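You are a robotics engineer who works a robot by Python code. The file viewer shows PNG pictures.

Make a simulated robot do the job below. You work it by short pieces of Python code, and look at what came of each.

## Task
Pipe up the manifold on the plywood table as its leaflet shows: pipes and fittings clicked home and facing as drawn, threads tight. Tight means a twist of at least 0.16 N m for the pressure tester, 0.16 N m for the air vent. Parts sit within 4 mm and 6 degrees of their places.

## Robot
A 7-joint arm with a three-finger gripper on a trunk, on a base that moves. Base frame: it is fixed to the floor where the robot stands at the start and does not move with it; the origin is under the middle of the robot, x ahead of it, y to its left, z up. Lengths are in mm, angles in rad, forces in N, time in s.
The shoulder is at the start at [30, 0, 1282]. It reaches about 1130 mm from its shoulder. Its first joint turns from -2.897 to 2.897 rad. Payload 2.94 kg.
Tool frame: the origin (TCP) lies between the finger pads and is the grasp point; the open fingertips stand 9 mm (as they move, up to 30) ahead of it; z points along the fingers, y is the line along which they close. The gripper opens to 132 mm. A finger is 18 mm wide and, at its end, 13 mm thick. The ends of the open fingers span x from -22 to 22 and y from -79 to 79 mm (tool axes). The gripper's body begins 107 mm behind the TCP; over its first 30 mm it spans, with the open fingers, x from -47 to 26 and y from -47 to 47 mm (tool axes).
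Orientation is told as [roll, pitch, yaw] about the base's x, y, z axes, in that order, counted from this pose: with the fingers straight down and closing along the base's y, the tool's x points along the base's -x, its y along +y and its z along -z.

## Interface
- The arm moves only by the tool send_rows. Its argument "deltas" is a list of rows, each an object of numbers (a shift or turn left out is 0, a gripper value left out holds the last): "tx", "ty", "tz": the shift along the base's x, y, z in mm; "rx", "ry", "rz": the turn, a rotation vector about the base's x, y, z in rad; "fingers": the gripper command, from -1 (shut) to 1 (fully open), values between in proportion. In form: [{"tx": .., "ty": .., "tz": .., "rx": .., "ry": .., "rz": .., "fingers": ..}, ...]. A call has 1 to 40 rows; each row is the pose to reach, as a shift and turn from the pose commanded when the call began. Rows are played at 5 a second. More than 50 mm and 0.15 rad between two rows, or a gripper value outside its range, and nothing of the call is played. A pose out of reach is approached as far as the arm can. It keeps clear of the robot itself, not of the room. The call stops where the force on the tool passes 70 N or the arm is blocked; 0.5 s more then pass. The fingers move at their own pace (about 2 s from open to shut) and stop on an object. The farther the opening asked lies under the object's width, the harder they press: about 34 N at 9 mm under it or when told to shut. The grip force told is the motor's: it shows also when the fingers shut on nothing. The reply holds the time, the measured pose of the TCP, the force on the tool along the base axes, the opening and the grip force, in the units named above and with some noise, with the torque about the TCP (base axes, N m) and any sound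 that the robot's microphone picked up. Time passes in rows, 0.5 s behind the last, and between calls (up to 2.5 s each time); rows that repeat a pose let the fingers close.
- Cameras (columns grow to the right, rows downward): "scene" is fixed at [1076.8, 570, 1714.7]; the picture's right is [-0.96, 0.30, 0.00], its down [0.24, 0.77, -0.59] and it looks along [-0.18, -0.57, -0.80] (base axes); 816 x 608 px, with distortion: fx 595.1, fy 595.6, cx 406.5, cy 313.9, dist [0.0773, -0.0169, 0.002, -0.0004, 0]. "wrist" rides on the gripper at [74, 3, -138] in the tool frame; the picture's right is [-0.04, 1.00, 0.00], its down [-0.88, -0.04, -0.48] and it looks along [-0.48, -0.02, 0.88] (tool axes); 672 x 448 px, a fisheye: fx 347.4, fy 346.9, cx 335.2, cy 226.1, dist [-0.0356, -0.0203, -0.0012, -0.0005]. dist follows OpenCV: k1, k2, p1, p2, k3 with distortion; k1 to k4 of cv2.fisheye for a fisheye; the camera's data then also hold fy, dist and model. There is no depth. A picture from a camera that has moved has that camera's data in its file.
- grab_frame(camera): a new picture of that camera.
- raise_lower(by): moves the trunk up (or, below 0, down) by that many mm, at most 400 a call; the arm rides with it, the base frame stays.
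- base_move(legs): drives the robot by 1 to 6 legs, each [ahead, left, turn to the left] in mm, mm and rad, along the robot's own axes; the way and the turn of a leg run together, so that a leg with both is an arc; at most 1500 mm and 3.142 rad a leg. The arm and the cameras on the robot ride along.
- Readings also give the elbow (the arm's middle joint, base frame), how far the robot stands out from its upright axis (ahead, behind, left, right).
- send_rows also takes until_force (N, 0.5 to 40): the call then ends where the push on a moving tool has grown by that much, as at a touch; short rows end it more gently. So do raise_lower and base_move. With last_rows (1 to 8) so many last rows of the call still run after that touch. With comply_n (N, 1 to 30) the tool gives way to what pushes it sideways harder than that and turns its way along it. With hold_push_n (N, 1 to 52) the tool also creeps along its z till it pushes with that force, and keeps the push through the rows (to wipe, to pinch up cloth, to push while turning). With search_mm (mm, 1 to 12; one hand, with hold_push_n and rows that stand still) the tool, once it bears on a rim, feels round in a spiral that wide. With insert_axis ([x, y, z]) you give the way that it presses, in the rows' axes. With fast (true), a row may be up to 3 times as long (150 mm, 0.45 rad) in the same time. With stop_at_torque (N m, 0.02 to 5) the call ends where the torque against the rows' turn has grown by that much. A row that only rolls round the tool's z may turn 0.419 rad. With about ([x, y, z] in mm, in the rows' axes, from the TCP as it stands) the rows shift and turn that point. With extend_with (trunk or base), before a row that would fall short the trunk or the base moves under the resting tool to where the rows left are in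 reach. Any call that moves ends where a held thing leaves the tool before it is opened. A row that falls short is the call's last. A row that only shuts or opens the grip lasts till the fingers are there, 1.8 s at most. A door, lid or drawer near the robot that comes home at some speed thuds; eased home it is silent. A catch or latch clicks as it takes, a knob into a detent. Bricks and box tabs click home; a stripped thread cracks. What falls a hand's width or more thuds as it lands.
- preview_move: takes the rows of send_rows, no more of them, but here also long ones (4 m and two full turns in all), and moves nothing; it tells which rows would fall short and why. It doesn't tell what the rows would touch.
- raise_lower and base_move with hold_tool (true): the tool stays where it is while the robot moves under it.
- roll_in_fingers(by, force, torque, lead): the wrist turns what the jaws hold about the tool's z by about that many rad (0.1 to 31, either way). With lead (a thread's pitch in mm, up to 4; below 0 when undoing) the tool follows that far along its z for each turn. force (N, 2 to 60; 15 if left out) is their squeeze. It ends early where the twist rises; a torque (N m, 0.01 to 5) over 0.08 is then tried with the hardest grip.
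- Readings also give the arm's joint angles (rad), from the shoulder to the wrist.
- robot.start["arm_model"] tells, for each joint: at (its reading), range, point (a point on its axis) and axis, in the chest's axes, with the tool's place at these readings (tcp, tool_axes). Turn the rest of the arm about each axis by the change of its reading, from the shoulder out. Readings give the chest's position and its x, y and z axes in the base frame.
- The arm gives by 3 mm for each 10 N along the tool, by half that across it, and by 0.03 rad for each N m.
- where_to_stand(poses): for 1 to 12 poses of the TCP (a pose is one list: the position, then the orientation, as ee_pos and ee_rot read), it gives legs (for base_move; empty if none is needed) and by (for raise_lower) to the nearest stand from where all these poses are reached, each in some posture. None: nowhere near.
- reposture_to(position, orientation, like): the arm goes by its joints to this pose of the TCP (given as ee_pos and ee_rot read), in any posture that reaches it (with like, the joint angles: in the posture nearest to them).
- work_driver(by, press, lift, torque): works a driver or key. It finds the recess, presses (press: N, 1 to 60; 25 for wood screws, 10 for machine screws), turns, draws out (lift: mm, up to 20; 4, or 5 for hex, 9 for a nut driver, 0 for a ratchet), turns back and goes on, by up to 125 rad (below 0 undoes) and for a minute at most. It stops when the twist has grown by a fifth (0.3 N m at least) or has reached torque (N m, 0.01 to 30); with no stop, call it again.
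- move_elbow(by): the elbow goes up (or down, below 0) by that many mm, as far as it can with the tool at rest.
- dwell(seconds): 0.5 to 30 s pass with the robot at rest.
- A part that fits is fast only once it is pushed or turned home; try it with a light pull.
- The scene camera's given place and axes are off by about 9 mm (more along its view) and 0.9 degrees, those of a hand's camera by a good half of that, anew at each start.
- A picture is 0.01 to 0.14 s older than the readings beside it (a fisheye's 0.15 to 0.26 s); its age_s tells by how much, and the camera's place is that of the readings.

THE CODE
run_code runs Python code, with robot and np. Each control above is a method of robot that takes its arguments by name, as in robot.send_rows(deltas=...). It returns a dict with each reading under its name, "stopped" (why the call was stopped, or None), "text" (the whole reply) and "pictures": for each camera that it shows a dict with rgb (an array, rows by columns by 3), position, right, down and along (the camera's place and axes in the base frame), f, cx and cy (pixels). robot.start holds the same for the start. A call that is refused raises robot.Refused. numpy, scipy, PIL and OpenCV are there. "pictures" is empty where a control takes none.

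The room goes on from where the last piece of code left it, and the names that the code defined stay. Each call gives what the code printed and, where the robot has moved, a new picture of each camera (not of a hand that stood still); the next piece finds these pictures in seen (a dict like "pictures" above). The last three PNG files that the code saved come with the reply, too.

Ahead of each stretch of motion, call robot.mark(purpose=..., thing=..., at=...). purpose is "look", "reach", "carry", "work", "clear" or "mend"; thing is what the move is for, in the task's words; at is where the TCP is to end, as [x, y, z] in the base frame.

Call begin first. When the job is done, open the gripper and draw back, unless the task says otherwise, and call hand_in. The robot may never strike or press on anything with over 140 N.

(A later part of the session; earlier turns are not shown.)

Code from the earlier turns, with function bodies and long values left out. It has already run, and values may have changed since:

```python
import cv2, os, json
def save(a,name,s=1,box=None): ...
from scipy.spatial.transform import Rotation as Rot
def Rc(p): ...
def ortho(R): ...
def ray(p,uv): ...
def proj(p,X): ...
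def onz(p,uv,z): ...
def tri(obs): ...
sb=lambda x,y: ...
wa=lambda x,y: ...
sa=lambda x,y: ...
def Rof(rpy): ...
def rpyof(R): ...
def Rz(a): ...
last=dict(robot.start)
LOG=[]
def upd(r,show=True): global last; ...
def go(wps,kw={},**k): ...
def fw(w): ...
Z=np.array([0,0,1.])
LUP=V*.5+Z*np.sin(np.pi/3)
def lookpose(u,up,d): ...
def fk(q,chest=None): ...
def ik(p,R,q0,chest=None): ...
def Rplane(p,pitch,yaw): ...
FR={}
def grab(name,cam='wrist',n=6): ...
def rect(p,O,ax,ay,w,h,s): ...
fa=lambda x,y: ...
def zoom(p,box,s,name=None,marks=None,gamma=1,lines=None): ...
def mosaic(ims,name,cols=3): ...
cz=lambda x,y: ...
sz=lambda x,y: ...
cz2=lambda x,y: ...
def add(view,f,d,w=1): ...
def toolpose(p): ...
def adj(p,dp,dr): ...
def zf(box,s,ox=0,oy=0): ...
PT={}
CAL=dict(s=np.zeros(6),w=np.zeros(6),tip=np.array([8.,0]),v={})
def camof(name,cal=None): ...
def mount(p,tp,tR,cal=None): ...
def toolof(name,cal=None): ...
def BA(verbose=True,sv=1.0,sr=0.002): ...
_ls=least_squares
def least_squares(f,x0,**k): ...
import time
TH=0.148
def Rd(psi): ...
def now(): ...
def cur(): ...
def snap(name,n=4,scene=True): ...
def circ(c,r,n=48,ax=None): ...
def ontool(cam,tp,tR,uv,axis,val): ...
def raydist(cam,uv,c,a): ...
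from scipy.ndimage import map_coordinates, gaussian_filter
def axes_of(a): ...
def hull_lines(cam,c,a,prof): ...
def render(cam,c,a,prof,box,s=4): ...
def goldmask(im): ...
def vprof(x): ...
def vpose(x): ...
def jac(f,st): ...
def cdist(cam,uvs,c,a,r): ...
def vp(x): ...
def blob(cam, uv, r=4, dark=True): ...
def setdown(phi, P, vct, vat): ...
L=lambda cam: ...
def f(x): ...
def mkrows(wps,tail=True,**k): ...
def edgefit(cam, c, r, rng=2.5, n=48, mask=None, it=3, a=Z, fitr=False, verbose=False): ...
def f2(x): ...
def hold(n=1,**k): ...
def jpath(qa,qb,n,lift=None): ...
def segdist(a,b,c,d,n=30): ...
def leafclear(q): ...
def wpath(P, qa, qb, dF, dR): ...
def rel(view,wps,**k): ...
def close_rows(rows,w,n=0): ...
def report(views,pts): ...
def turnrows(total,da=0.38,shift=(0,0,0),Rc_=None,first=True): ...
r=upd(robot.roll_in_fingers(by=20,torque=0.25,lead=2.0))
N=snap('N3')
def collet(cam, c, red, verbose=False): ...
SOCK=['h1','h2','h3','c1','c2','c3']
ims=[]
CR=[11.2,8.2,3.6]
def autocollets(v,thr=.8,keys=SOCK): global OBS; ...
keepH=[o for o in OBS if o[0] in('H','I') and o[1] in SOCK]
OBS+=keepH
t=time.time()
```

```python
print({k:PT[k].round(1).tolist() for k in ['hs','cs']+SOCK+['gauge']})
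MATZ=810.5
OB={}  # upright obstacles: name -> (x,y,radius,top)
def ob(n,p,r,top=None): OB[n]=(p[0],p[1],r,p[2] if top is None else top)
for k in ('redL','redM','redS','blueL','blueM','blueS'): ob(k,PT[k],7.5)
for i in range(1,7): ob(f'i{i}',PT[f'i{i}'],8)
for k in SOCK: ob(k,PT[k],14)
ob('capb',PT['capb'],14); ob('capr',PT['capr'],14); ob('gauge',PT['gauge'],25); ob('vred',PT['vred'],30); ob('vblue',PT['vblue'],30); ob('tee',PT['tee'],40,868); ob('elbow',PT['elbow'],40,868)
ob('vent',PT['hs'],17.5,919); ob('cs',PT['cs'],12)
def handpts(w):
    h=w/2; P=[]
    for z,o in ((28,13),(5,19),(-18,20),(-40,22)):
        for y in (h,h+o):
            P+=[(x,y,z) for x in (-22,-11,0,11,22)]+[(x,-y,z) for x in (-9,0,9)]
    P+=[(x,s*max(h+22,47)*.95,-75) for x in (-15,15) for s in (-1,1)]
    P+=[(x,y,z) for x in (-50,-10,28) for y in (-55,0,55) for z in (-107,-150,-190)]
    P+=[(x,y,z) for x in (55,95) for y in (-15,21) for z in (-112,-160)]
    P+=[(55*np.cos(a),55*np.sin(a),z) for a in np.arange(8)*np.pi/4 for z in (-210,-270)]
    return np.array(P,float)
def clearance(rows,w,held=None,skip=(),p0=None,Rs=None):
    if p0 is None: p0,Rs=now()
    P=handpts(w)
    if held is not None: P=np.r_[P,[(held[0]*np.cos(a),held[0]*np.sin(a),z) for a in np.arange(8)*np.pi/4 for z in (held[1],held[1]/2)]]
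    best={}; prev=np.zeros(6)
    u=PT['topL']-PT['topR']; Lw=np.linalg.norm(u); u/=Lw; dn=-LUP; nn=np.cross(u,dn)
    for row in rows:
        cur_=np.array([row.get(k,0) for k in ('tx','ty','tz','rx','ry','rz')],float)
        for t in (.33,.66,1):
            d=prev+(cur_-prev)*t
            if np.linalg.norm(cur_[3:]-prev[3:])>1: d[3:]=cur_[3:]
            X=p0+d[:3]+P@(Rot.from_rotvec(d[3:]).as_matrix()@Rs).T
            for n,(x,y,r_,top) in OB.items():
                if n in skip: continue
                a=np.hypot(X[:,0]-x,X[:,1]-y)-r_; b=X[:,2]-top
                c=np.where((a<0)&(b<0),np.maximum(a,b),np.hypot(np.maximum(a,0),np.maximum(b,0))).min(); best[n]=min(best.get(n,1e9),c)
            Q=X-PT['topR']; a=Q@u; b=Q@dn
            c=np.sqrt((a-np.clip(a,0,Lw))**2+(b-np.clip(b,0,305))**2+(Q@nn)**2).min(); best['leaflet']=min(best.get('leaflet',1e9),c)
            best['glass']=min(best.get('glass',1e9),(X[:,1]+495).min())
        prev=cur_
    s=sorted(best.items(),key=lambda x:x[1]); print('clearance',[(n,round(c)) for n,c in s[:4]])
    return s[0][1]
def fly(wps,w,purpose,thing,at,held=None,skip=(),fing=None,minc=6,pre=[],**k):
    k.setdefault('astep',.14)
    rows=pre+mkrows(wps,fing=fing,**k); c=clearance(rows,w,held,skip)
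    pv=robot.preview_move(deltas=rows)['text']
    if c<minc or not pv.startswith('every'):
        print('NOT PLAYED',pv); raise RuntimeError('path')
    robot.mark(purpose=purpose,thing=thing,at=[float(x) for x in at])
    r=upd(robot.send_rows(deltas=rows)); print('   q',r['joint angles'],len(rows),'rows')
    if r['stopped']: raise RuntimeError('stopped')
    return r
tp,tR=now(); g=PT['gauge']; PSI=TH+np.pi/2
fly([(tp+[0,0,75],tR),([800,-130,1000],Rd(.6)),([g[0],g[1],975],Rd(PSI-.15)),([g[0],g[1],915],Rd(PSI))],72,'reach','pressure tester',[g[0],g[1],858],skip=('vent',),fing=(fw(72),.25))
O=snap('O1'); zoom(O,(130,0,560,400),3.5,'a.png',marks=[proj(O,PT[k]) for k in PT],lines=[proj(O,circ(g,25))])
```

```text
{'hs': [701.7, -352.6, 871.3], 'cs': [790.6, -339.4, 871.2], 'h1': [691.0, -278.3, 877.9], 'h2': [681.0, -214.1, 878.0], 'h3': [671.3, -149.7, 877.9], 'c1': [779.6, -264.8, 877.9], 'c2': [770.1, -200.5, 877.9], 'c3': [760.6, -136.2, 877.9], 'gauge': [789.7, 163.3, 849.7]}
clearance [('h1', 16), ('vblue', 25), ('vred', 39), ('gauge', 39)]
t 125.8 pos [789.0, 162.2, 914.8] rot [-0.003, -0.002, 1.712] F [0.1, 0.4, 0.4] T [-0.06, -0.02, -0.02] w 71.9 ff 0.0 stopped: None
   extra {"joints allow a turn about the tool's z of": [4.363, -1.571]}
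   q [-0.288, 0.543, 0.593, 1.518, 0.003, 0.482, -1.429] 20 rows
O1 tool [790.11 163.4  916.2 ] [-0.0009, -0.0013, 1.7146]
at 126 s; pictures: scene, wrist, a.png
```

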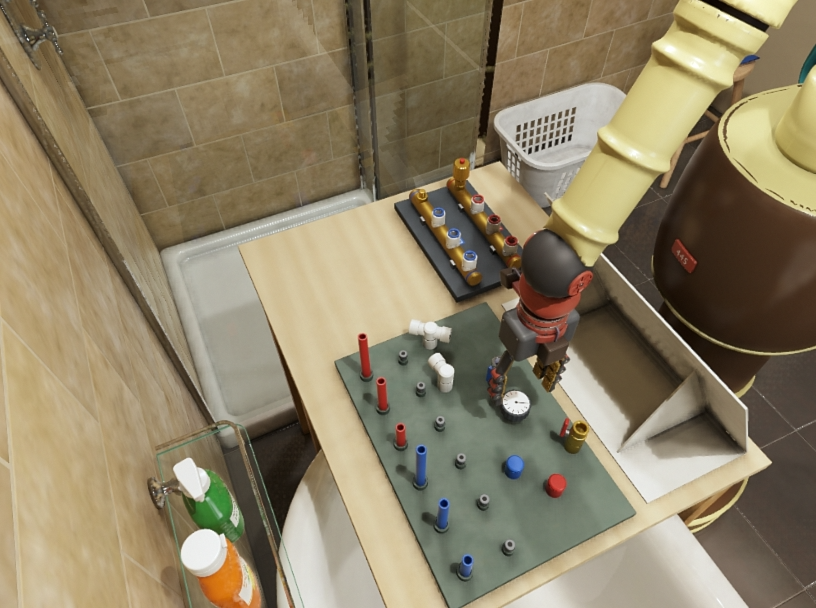

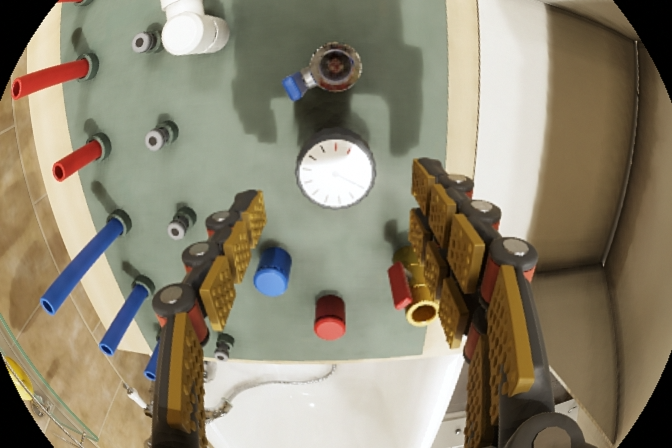

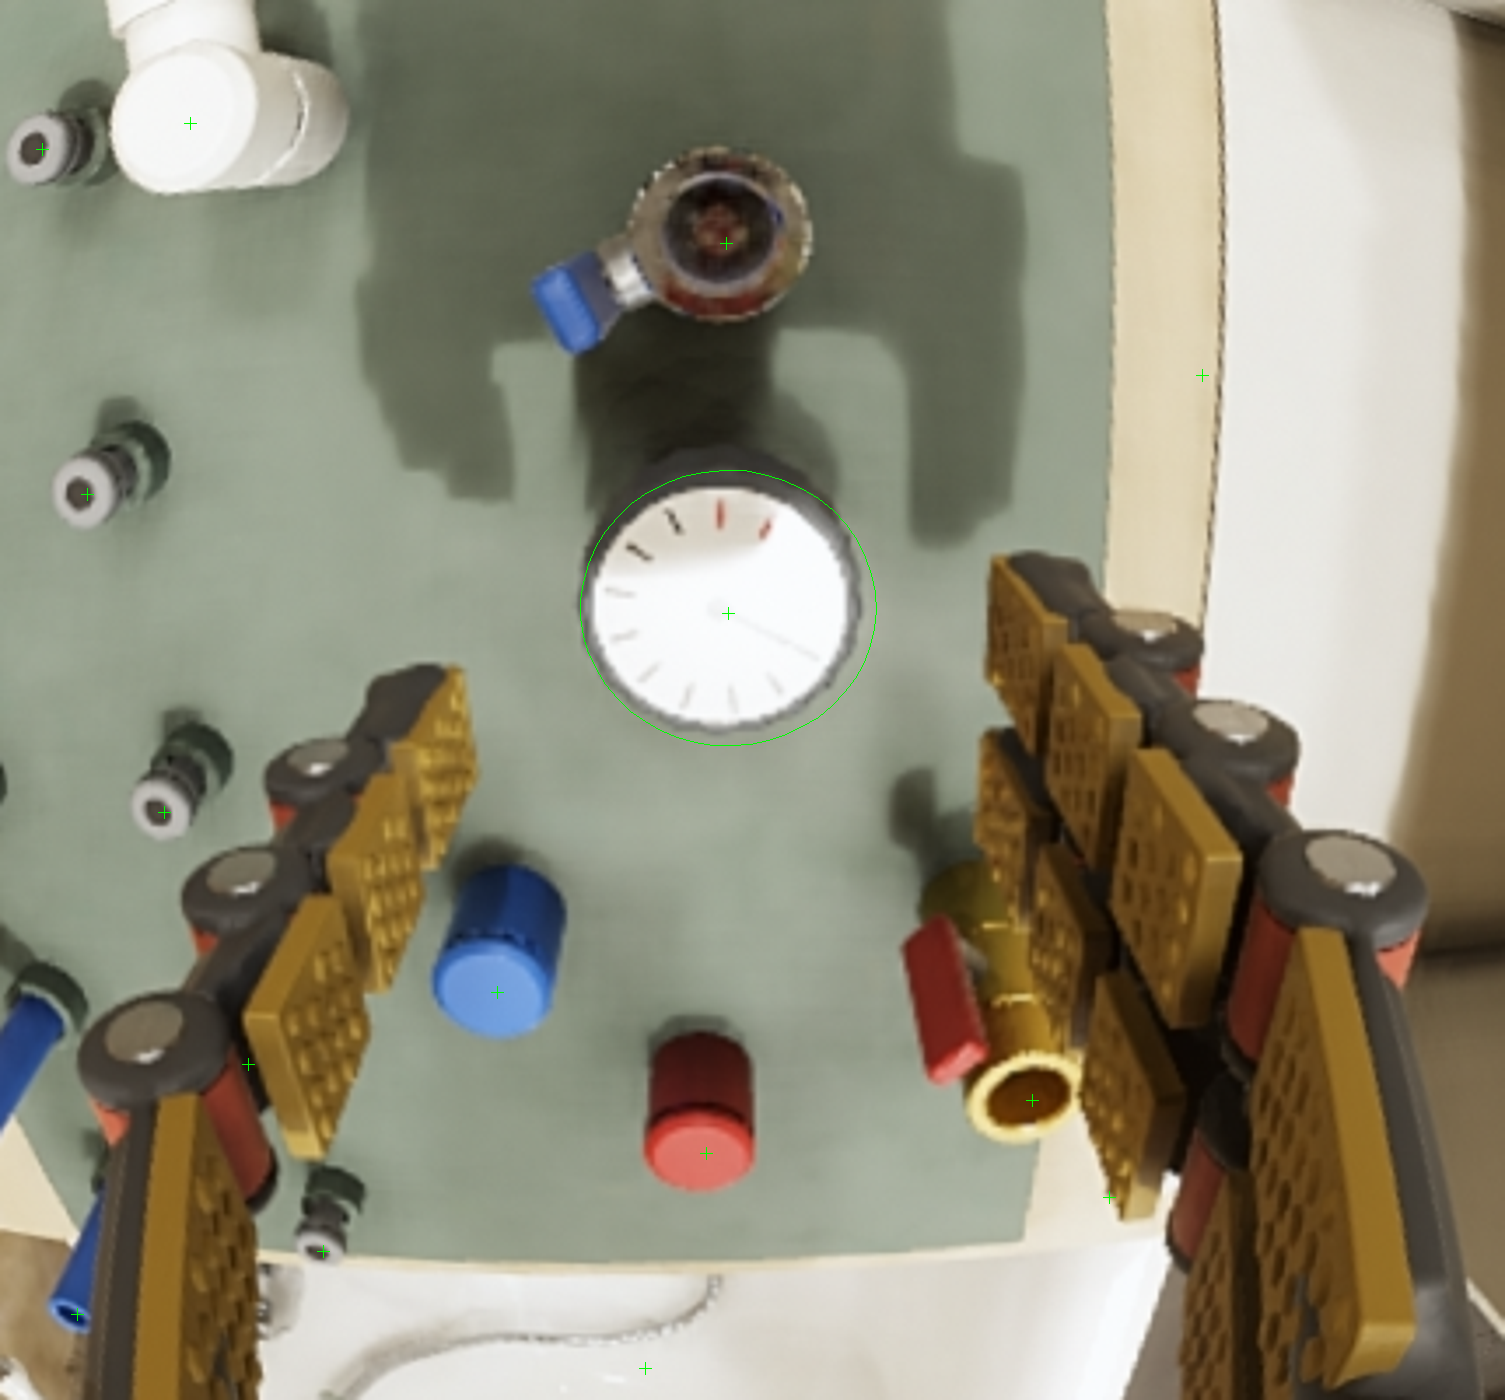

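```python
add('O1',zf((130,0),3.5),dict(gauge=(719,609),vblue=(721,232),i2=(33,149),i3=(79,493),i4=(158,811),i6=(317,1251),capb=(493,992),capr=(700,1155),vred=(1024,1097),blueS=(71,1313),elbow=(183,118)))
BA(False,sv=1.3); report(['O1'],['gauge','vblue','vred','capb','capr','elbow','tee','blueL','blueM','blueS','redL','redM','redS'])
g=PT['gauge']; tgt=np.r_[g[:2],857.5]
rows=close_rows(rel('O1',[(tgt,Rd(PSI))],step=22,fing=(fw(62),0)),37)
clearance(rows,72,skip=('gauge',))
r=upd(robot.send_rows(deltas=rows))
O=snap('O2'); tp,tR=toolof('O2'); zoom(O,(240,120,440,330),4,'a.png',lines=[proj(O,circ(tp+tR@[0,0,8],23.5))],marks=[proj(O,tp+tR@[0,0,8])])
```

```text
cost 50.82856061015153 scene [-15.32   5.63  12.11] [ 0.76 -0.47 -0.42] wrist [-2.45 -0.25 10.41] [-0.4  -0.19 -0.01] sd [0.36 0.31 0.9 ] [0.08 0.07 0.07] tip [7.34 0.19]
O1 [-1.1  0.4 -0.4] [0.02 0.04 0.05] []
{'gauge': [790.1, 163.1, 849.5], 'vblue': [796.4, 99.1, 876.5], 'vred': [723.4, 243.4, 876.5], 'capb': [829.3, 255.1, 842.2], 'capr': [781.2, 298.8, 842.2], 'elbow': [880.6, 82.0, 862.5], 'tee': [878.4, -9.9, 862.5], 'blueL': [973.4, 232.2, 931.3], 'blueM': [962.2, 301.5, 901.0], 'blueS': [951.6, 370.6, 870.9], 'redL': [1005.0, 24.6, 931.3], 'redM': [994.6, 93.5, 901.0], 'redS': [983.8, 163.1, 871.0]}
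clearance [('vblue', 22), ('vred', 37), ('elbow', 46), ('i3', 62)]
t 128.2 pos [789.8, 161.7, 853.8] rot [0.002, -0.002, 1.72] F [0.1, 0.1, 0.6] T [0.0, 0.0, 0.03] w 47.0 ff 29.7 stopped: None
   extra {"joints allow a turn about the tool's z of": [4.363, -1.571]}
O2 tool [790.99 161.58 854.  ] [0.0038, -0.0001, 1.7216]
at 128 s; pictures: scene, wrist, a.png
```

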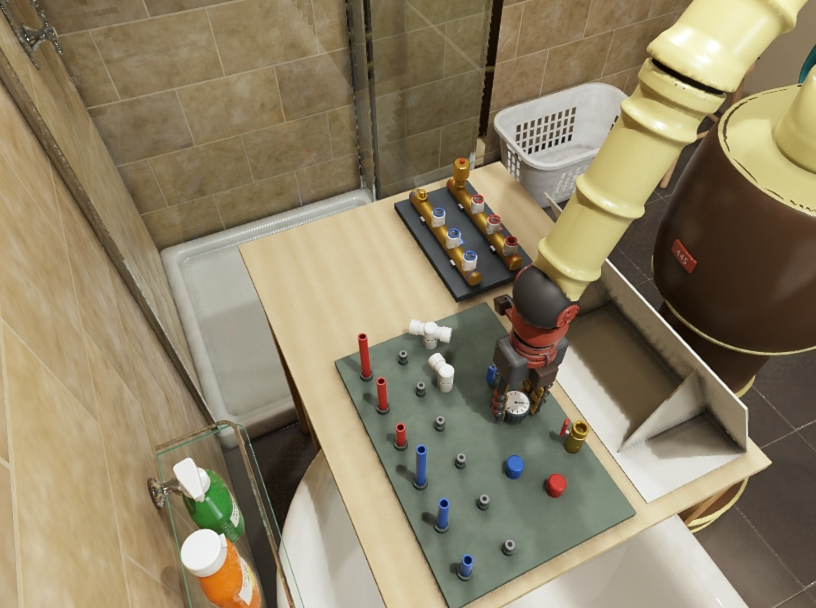

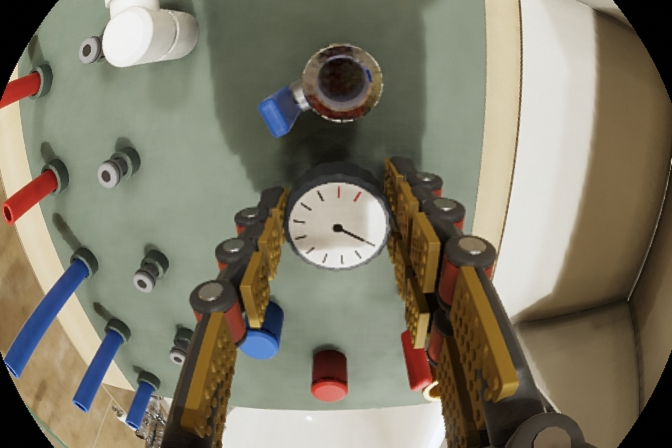

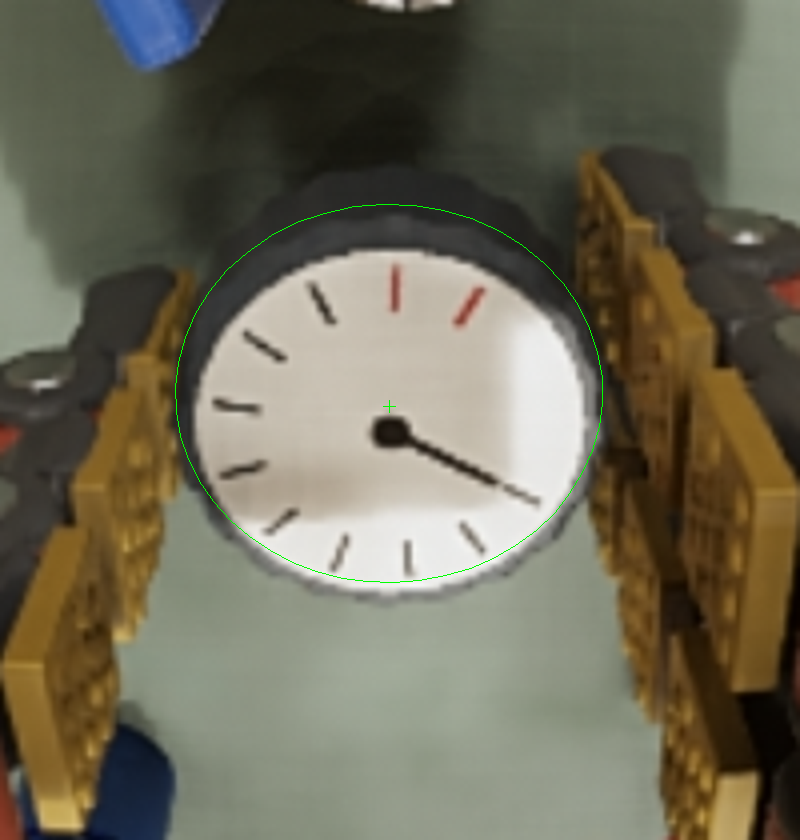

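```python
for l in LOG[-12:]:
    if 'joint angles' not in l: continue
    a,b,_=fk(l['joint angles'],(np.array(l['chest position']),np.array(l['chest axes']).T))
    print(l['time'],l['ee_pos'],(a-l['ee_pos']).round(1),l['joint angles'],l['chest position'],l['chest axes'][2])
print(rows[-3:])
Oc=camof('O2'); tp,tR=toolof('O2')
for k in ('i3','i4','i2'):
    u=blob(Oc,proj(Oc,PT[k])+[0,0],5); print(k,u,proj(Oc,PT[k]))
print(ontool(Oc,tp,tR,zf((240,120),4)(390,432),0,0))
zoom(Oc,(0,0,400,448),3,'a.png',marks=[proj(Oc,PT[k]) for k in PT])
```

```text
22.3 [717.7, 320.4, 848.6] [-4.8  1.8  2.7] [-0.562, 1.079, 0.276, 1.161, 0.072, 1.14, 0.089] [216.0, 5.9, 1283.5] [0.0057, 0.0041, 1.0]
29.4 [930.0, -243.4, 866.9] [-2.3  0.3  4. ] [0.045, 1.23, 0.026, 1.58, 1.339, -0.946, -0.342] [219.4, -0.3, 1282.9] [0.0066, 0.0003, 1.0]
31.7 [930.4, -244.1, 843.3] [-3.5  0.8  2.4] [0.045, 1.278, 0.035, 1.536, 1.332, -0.949, -0.328] [219.4, -0.3, 1282.9] [0.0065, 0.0003, 1.0]
37.8 [937.4, -265.0, 909.3] [-4.5  0.7  2.4] [0.363, 1.166, -0.12, 1.323, 0.005, 0.768, -0.82] [217.9, -3.2, 1283.3] [0.0065, -0.0014, 1.0]
40.8 [935.9, -262.9, 851.3] [-2.9 -0.6  4.5] [0.36, 1.248, -0.093, 1.262, -0.003, 0.721, -0.81] [217.9, -3.1, 1283.2] [0.0066, -0.0013, 1.0]
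44.1 [702.5, -351.5, 966.3] [-3.1  1.8  3.6] [0.651, 0.73, 0.061, 1.84, 0.01, 0.508, -2.553] [216.1, -2.8, 1283.2] [0.0047, -0.0021, 1.0]
45.4 [701.0, -351.7, 926.6] [-4.1  2.3  1.1] [0.653, 0.791, 0.093, 1.812, 0.012, 0.445, -2.566] [216.0, -3.1, 1283.2] [0.0046, -0.0023, 1.0]
51.1 [701.1, -353.5, 915.5] [-3.2  3.2  1.3] [0.658, 0.805, 0.105, 1.792, 0.03, 0.442, -2.588] [216.0, -1.7, 1281.0] [0.005, -0.0016, 1.0]
55.2 [701.4, -352.7, 913.4] [-2.3  3.1  4.6] [0.654, 0.744, 0.227, 1.728, 0.017, 0.435, 2.822] [216.4, -1.6, 1283.9] [0.004, -0.0013, 1.0]
120.6 [702.0, -353.3, 912.0] [-1.1  1.5  5. ] [0.656, 0.574, 0.565, 1.508, 0.021, 0.483, -0.389] [217.2, -2.8, 1284.6] [0.0045, -0.0021, 1.0]
125.8 [789.0, 162.2, 914.8] [-3.   0.6  2.4] [-0.288, 0.543, 0.593, 1.518, 0.003, 0.482, -1.429] [216.8, 1.9, 1283.0] [0.0052, 0.0022, 1.0]
128.2 [789.8, 161.7, 853.8] [-3.   0.8  2.3] [-0.288, 0.656, 0.62, 1.449, 0.0, 0.414, -1.436] [217.0, 2.0, 1283.0] [0.0053, 0.0023, 1.0]
[{'tx': 1.0323, 'ty': -0.6683, 'tz': -57.7171, 'rx': -0.0018, 'ry': -0.0, 'rz': 0.0032, 'fingers': -0.06060606060606055}, {'tx': 1.043, 'ty': -0.6752, 'tz': -58.3169, 'rx': -0.0018, 'ry': -0.0, 'rz': 0.0032, 'fingers': -0.06060606060606055}, {'tx': 1.043, 'ty': -0.6752, 'tz': -58.3169, 'rx': -0.0018, 'ry': -0.0, 'rz': 0.0032, 'fingers': -0.43939393939393945}]
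i3 [105.55 175.83] [104.13 176.37]
i4 [141.45 283.52] [140.77 284.47]
i2 [86.23 50.33] [84.81 50.33]
[0.   0.07 2.33]
at 128 s; pictures: a.png
```

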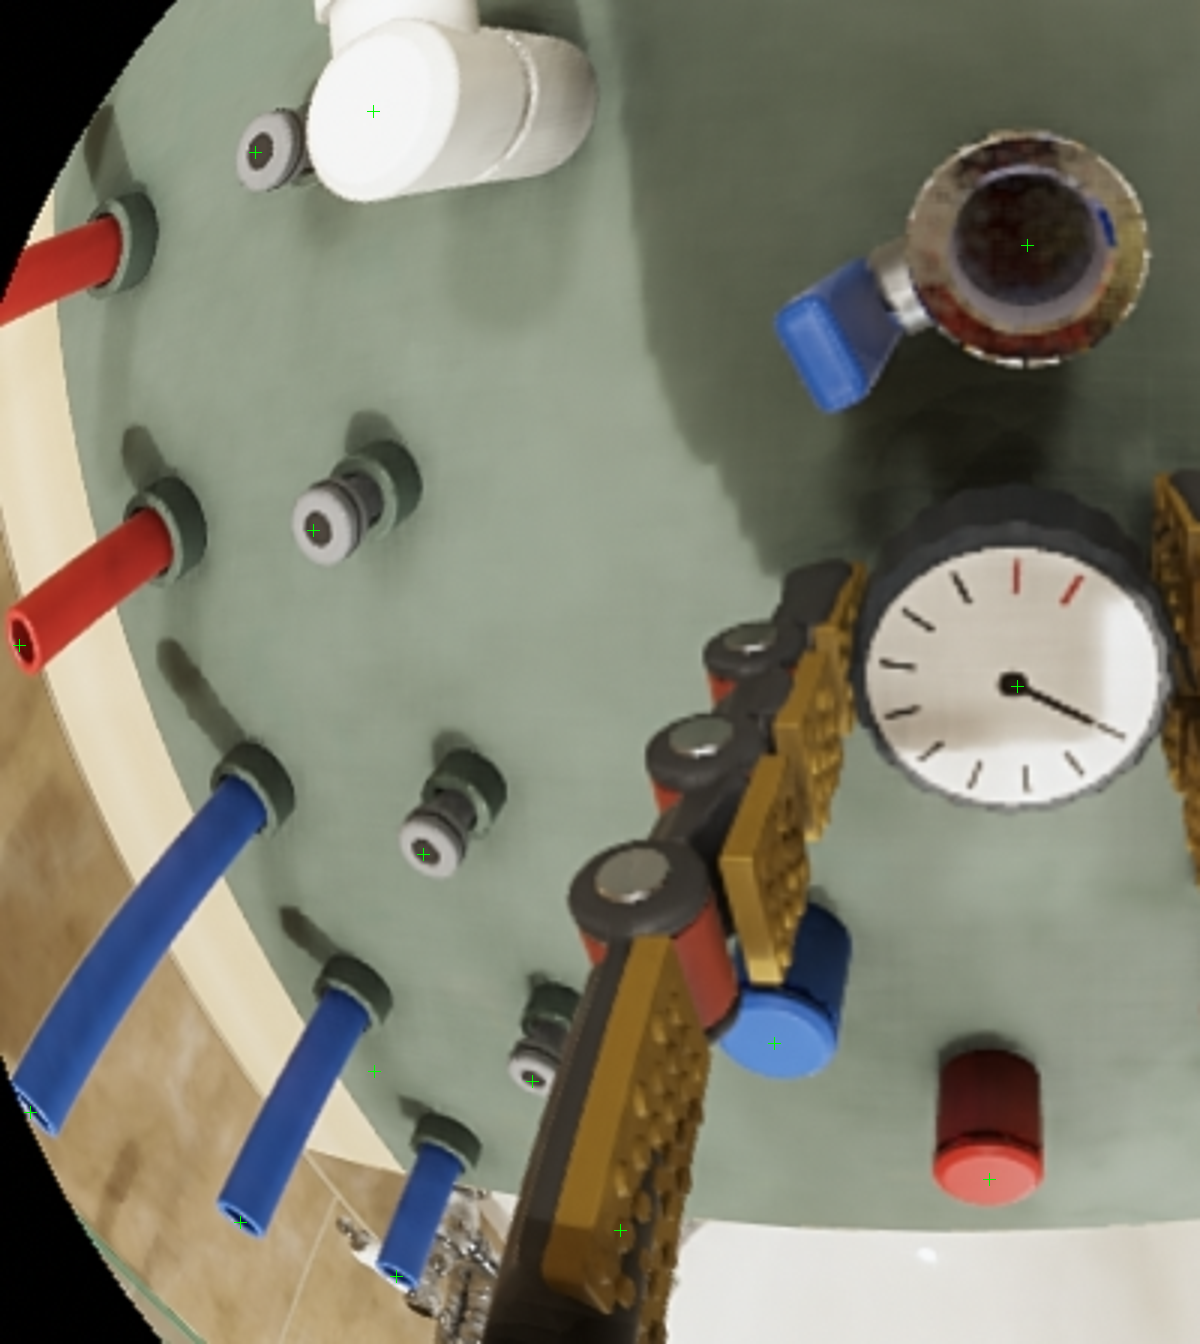

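```python
_now=now
def now():
    # mean of the two noisy readings of the tool's place
    tp,tR=_now()
    return tp,tR
del OB['gauge']
tp,tR=now(); cs=PT['cs']; PSI=2.15
fly([(tp+[0,0,125],tR),([800,-100,1000],Rd(1.9)),([cs[0],cs[1],1000],Rd(PSI)),([cs[0],cs[1],962],Rd(PSI))],47,'carry','pressure tester',[cs[0],cs[1],908],held=(24,43))
P1=snap('P1'); print(autocollets('P1',.75))
zoom(P1,(170,40,560,420),3.5,'a.png',marks=[proj(P1,PT[k]) for k in PT])
```

```text
clearance [('vblue', 8), ('vent', 34), ('vred', 40), ('cs', 49)]
t 133.2 pos [790.4, -337.3, 964.6] rot [-0.003, 0.0, 2.144] F [0.1, -0.5, -0.9] T [0.02, 0.01, 0.0] w 47.0 ff 29.7 stopped: None
   extra {"joints allow a turn about the tool's z of": [5.585, -0.175]}
   q [0.552, 0.606, 0.501, 1.354, 0.007, 0.674, -2.702] 19 rows
P1 tool [ 790.66 -337.94  964.92] [-0.0048, -0.0014, 2.1449]
4
at 133 s; pictures: scene, wrist, a.png
```

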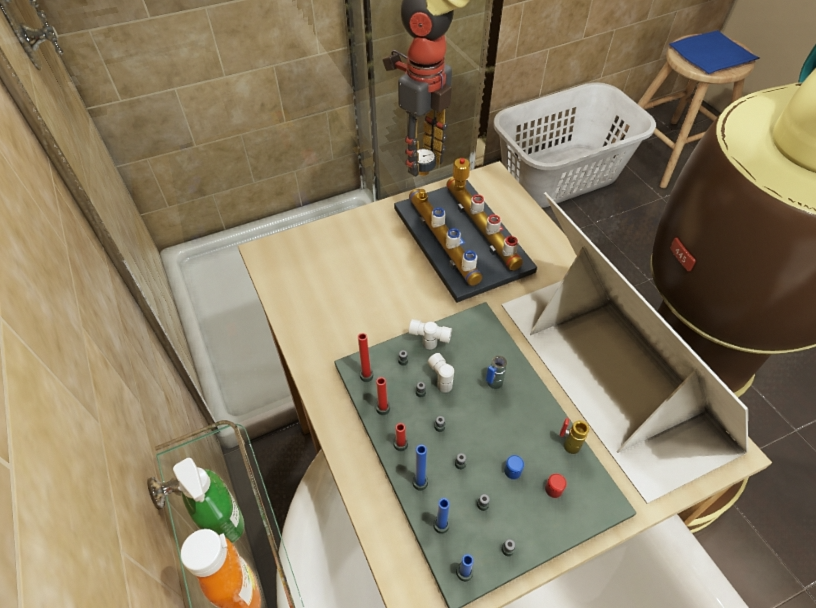

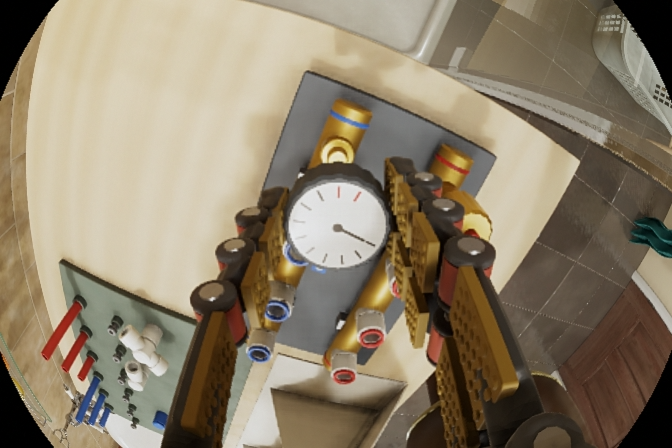

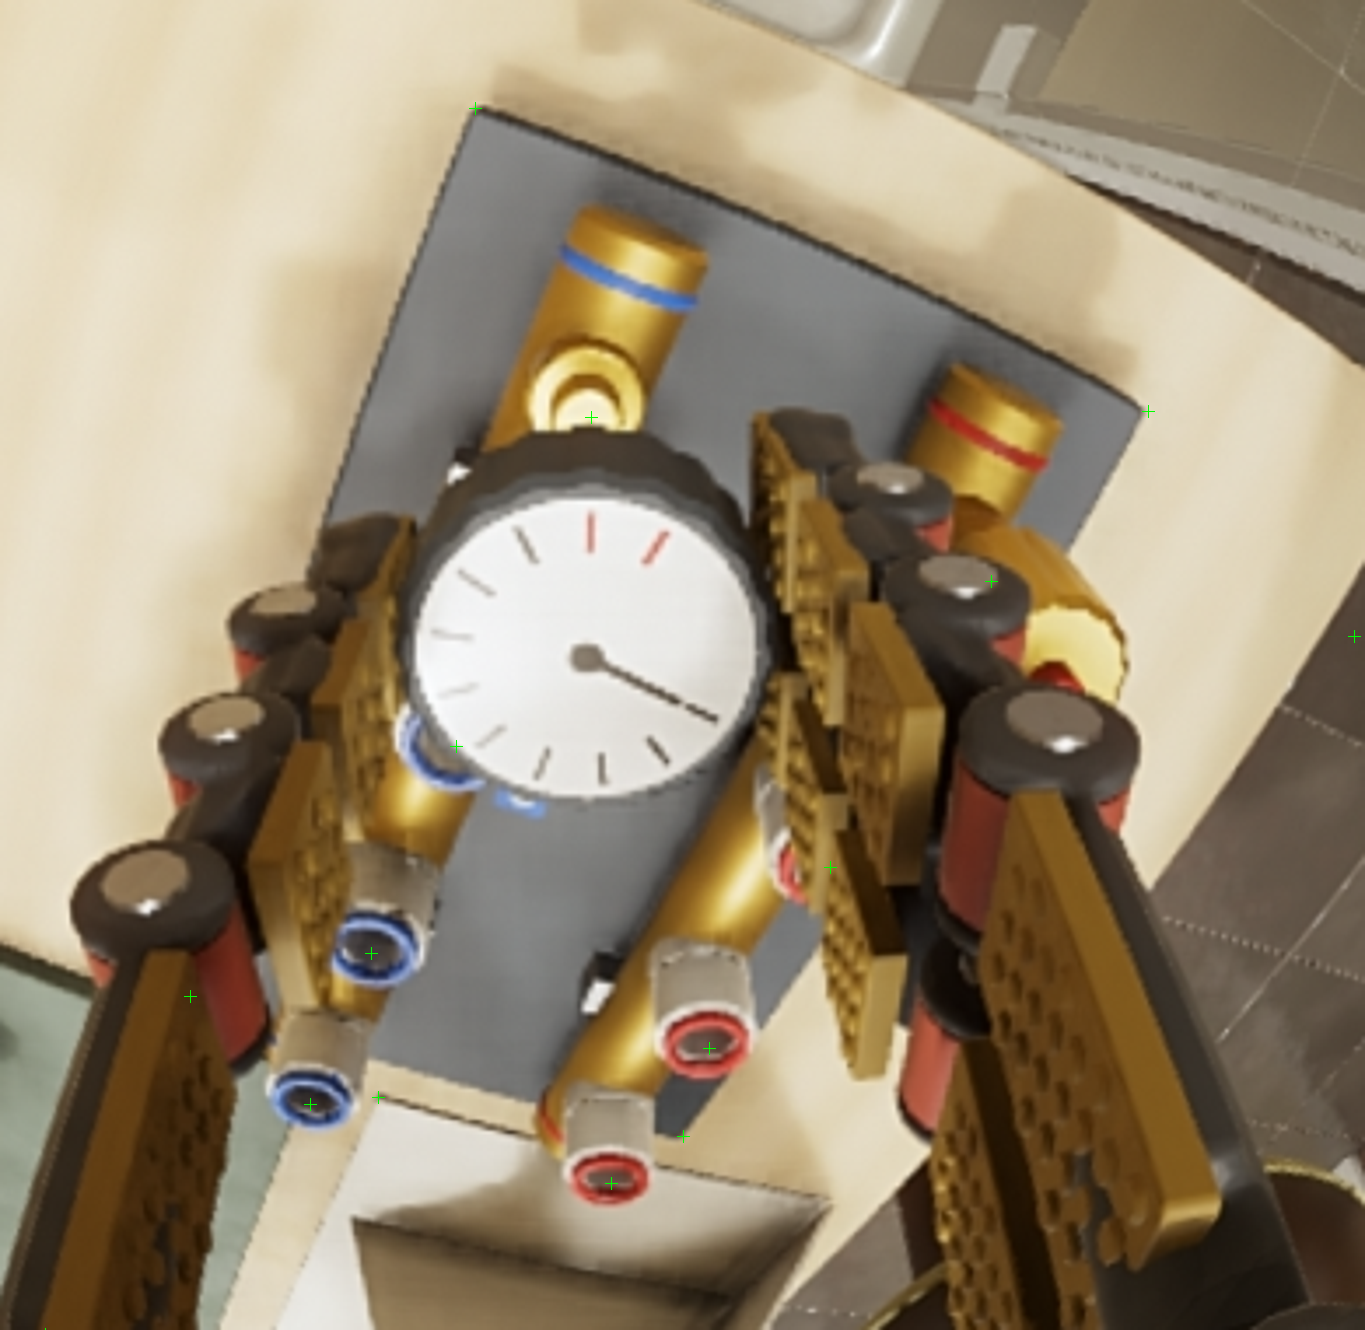

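```python
def pnp(v,sv=1.3,sr=.002,show=True):
    os_=[o for o in OBS if o[0]==v]; X=np.array([PT[o[1]] for o in os_]); uv=np.array([o[2] for o in os_])
    def f(e):
        CAL['v'][v]=e; return np.r_[(proj(camof(v),X)-uv).ravel()/.5,e[:3]/sv,e[3:]/sr]
    s=_ls(f,np.zeros(6),loss='huber',f_scale=2,x_scale=[1,1,1,.002,.002,.002]); CAL['v'][v]=s.x
    if show: print('pnp',v,s.x[:3].round(1),(s.x[3:]*57.3).round(2),'rms px',(s.fun[:-6].std()*.5).round(2),len(os_))
add('P1',zf((170,40),3.5),dict(cs=(588,419),plFR=(477,107),plNR=(1143,411),plNL=(682,1137),stR=(376,1098)))
pnp('P1')
inh=np.array([-0.3,0.,42.5]); R=Rd(PSI); tgt=PT['cs']+[0,0,3]-R@inh
r=upd(robot.send_rows(deltas=rel('P1',[(tgt,R)],step=22,tail=False)))
print('err',now()[0]-tgt)
robot.mark(purpose='work',thing='pressure tester',at=(tgt-[0,0,15]).tolist())
r=upd(robot.send_rows(deltas=hold(6,tz=0),hold_push_n=7))
print('base under stud top by',PT['cs'][2]+42.5-(now()[0][2]+r['ee_pos'][2])/2)
```

```text
pnp P1 [-0.2 -0.3  0. ] [-0.07  0.04  0.03] rms px 0.51 9
t 134.7 pos [790.9, -339.3, 915.5] rot [-0.003, -0.001, 2.153] F [0.0, 0.0, -0.6] T [0.0, 0.05, -0.05] w 47.0 ff 29.6 stopped: None
   extra {"joints allow a turn about the tool's z of": [5.585, -0.175]}
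err [ 0.02 -0.26  0.23]
t 136.0 pos [790.0, -339.7, 907.8] rot [0.0, 0.0, 2.153] F [-3.0, -0.7, 5.2] T [0.01, 0.04, 0.03] w 47.0 ff 29.5 stopped: None
   extra {'mean force': [-0.88, -0.85, 0.89], "joints allow a turn about the tool's z of": [5.585, -0.175]}
base under stud top by 6.229316141304025
at 136 s; pictures: scene, wrist
```

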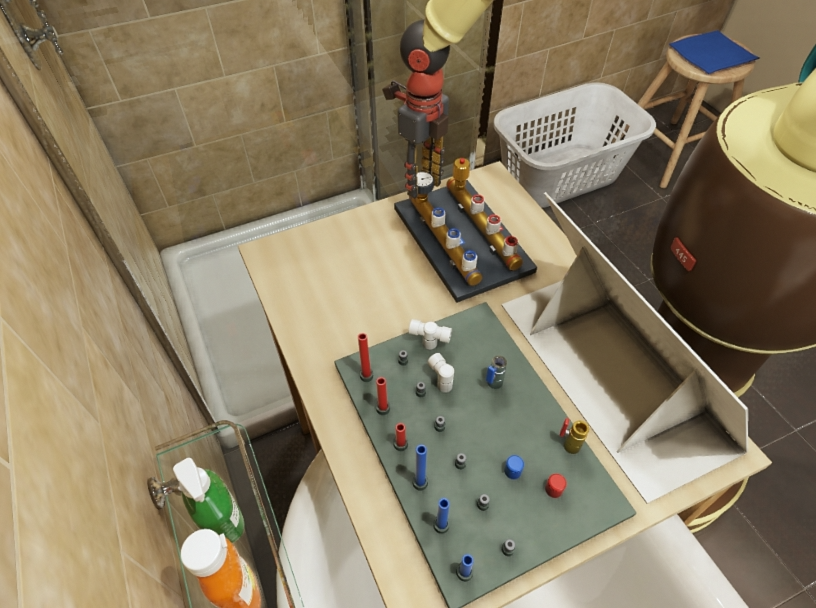

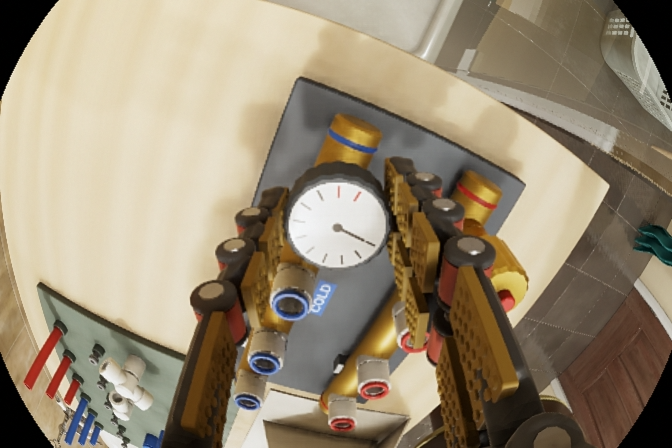

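```python
def zmean(): return (now()[0][2]+last['ee_pos'][2])/2
z0=zmean()
r=upd(robot.send_rows(deltas=turnrows(-5.5,shift=(-0.4,-0.1,0),first=False),hold_push_n=6,stop_at_torque=0.15)); print(r['joint angles'],zmean()-z0)
```

```text
t 139.9 pos [792.0, -338.5, 904.9] rot [-0.003, 0.003, 2.938] F [0.7, 3.2, 3.2] T [-0.04, 0.02, 0.03] w 47.0 ff 29.4 stopped: None
   extra {"joints allow a turn about the tool's z of": [0.175, -5.76]}
[0.552, 0.696, 0.536, 1.292, 0.007, 0.609, 2.784] -2.280248898818172
at 140 s; pictures: scene, wrist
```

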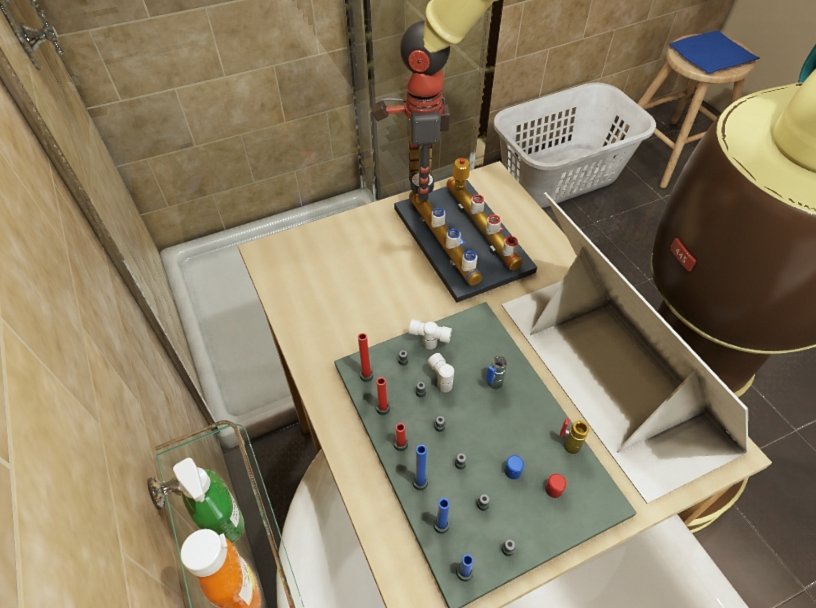

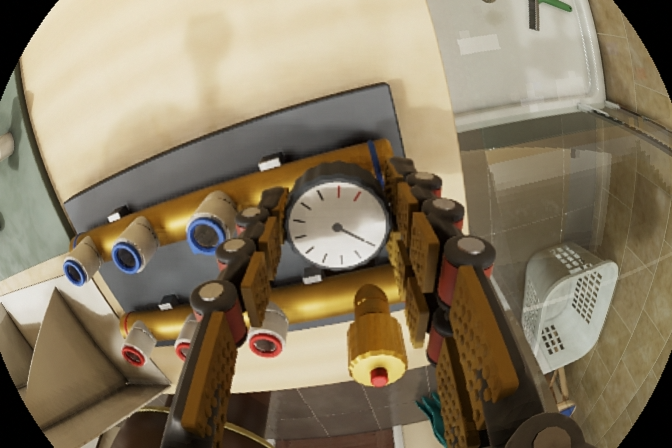

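```python
def stroke(back,fwd,wopen,wgrip,da=.38,tq=.12):
    rows=[dict(fingers=fw(wopen))]+turnrows(back,da=.41,shift=(0,0,0.8),first=False)
    rows=close_rows(rows,wgrip)
    r=upd(robot.send_rows(deltas=rows))
    if r['stopped']: raise RuntimeError
    z0=zmean()
    r=upd(robot.send_rows(deltas=turnrows(-fwd,da=da,first=False),hold_push_n=3,stop_at_torque=tq)); print(r['joint angles'],zmean()-z0)
    return r
r=stroke(5.5,5.5,57,42)
```

```text
t 145.8 pos [790.8, -340.5, 904.5] rot [0.003, 0.002, 2.156] F [0.2, 0.6, -1.0] T [0.01, -0.01, -0.06] w 47.0 ff 14.3 stopped: None
   extra {"joints allow a turn about the tool's z of": [5.585, -0.175]}
t 149.7 pos [791.2, -340.1, 904.0] rot [-0.003, 0.0, 2.932] F [-0.6, 2.4, 3.1] T [-0.03, 0.02, 0.06] w 47.0 ff 13.9 stopped: None
   extra {"joints allow a turn about the tool's z of": [0.175, -5.76]}
[0.553, 0.695, 0.552, 1.276, 0.007, 0.614, 2.791] -0.7525486907200047
at 150 s; pictures: scene, wrist
```

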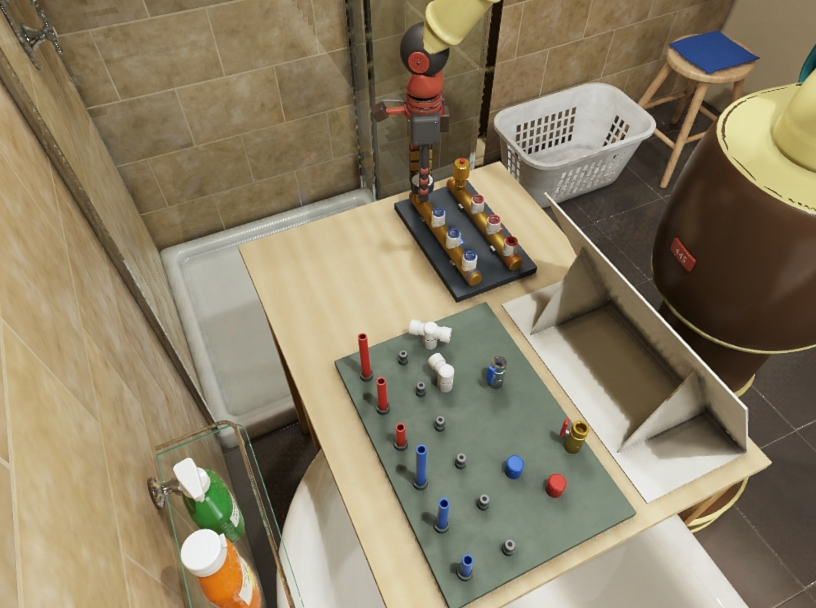

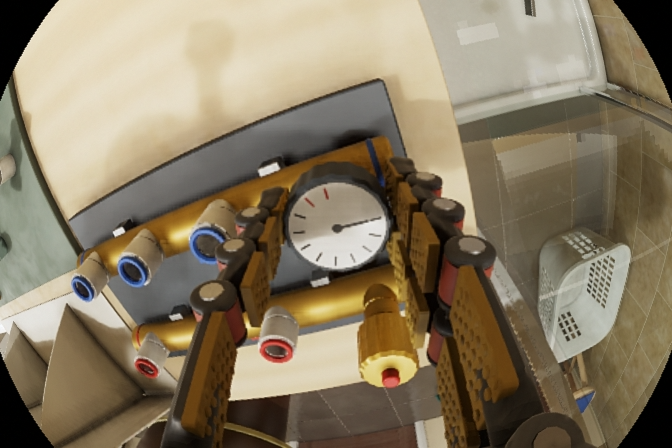

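```python
r=stroke(5.5,5.3,57,43.5,da=.27,tq=.12)
print(r['text'].splitlines()[-1])
r=upd(robot.roll_in_fingers(by=12,torque=0.25,lead=1.6)); print(r['text'])
N=snap('P3')
mosaic([zoom(N,(240,100,440,310),4),zoom(FR['sP3'],(390,140,480,230),9)],'a.png',2)
```

```text
t 154.2 pos [791.1, -340.5, 903.7] rot [0.002, -0.004, 2.153] F [0.1, 0.3, -0.3] T [0.0, 0.02, 0.04] w 47.0 ff 7.9 stopped: None
   extra {"joints allow a turn about the tool's z of": [5.585, -0.175]}
t 158.8 pos [790.9, -340.1, 899.4] rot [0.002, 0.003, 3.13] F [-0.7, 2.6, 2.1] T [0.21, 0.01, 0.04] w 47.0 ff 9.4 stopped: None
   extra {"joints allow a turn about the tool's z of": [0.349, -5.585]}
[0.552, 0.691, 0.567, 1.267, 0.003, 0.609, 2.597] -3.4351196965154713
chest axes: [[1.0, -0.0022, -0.0048], [0.0022, 1.0, 0.0014], [0.0048, -0.0014, 1.0]]
t 182.5 pos [790.3, -338.7, 900.4] rot [-0.003, 0.003, -1.569] F [0.5, -0.1, 0.8] T [0.03, 0.0, -0.01] w 69.8 ff 0.1 stopped: the twist at the wrist rose to the torque asked for
   extra {'mean force': [-0.31, -0.26, 0.01], 'fingers rolled': 2.304, 'strokes': 3}
time: 182.5
ee_pos: [790.3, -338.7, 900.4]
ee_rot: [-0.003, 0.003, -1.569]
force: [0.5, -0.1, 0.8]
mean force: [-0.31, -0.26, 0.01]
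torque: [0.03, 0.0, -0.01]
width: 69.8
finger_force: 0.1
joint angles: [0.552, 0.689, 0.572, 1.262, 0.003, 0.614, 1.012]
elbow: [553.2, -194.7, 1485.4]
trunk travel left (down, up): [-348.0, 192.0]
robot x, y, heading: [208.5, -2.3, -0.003]
stands out: [648.0, 284.0, 270.0, 401.0]
chest position: [216.5, -1.6, 1283.5]
chest axes: [[1.0, -0.0022, -0.0052], [0.0023, 1.0, 0.002], [0.0052, -0.002, 1.0]]
fingers rolled: 2.304
strokes: 3
stopped: the twist at the wrist rose to the torque asked for
P3 tool [ 791.28 -338.69  901.19] [-0.0008, 0.0015, -1.5709]
at 183 s; pictures: scene, wrist, a.png
```

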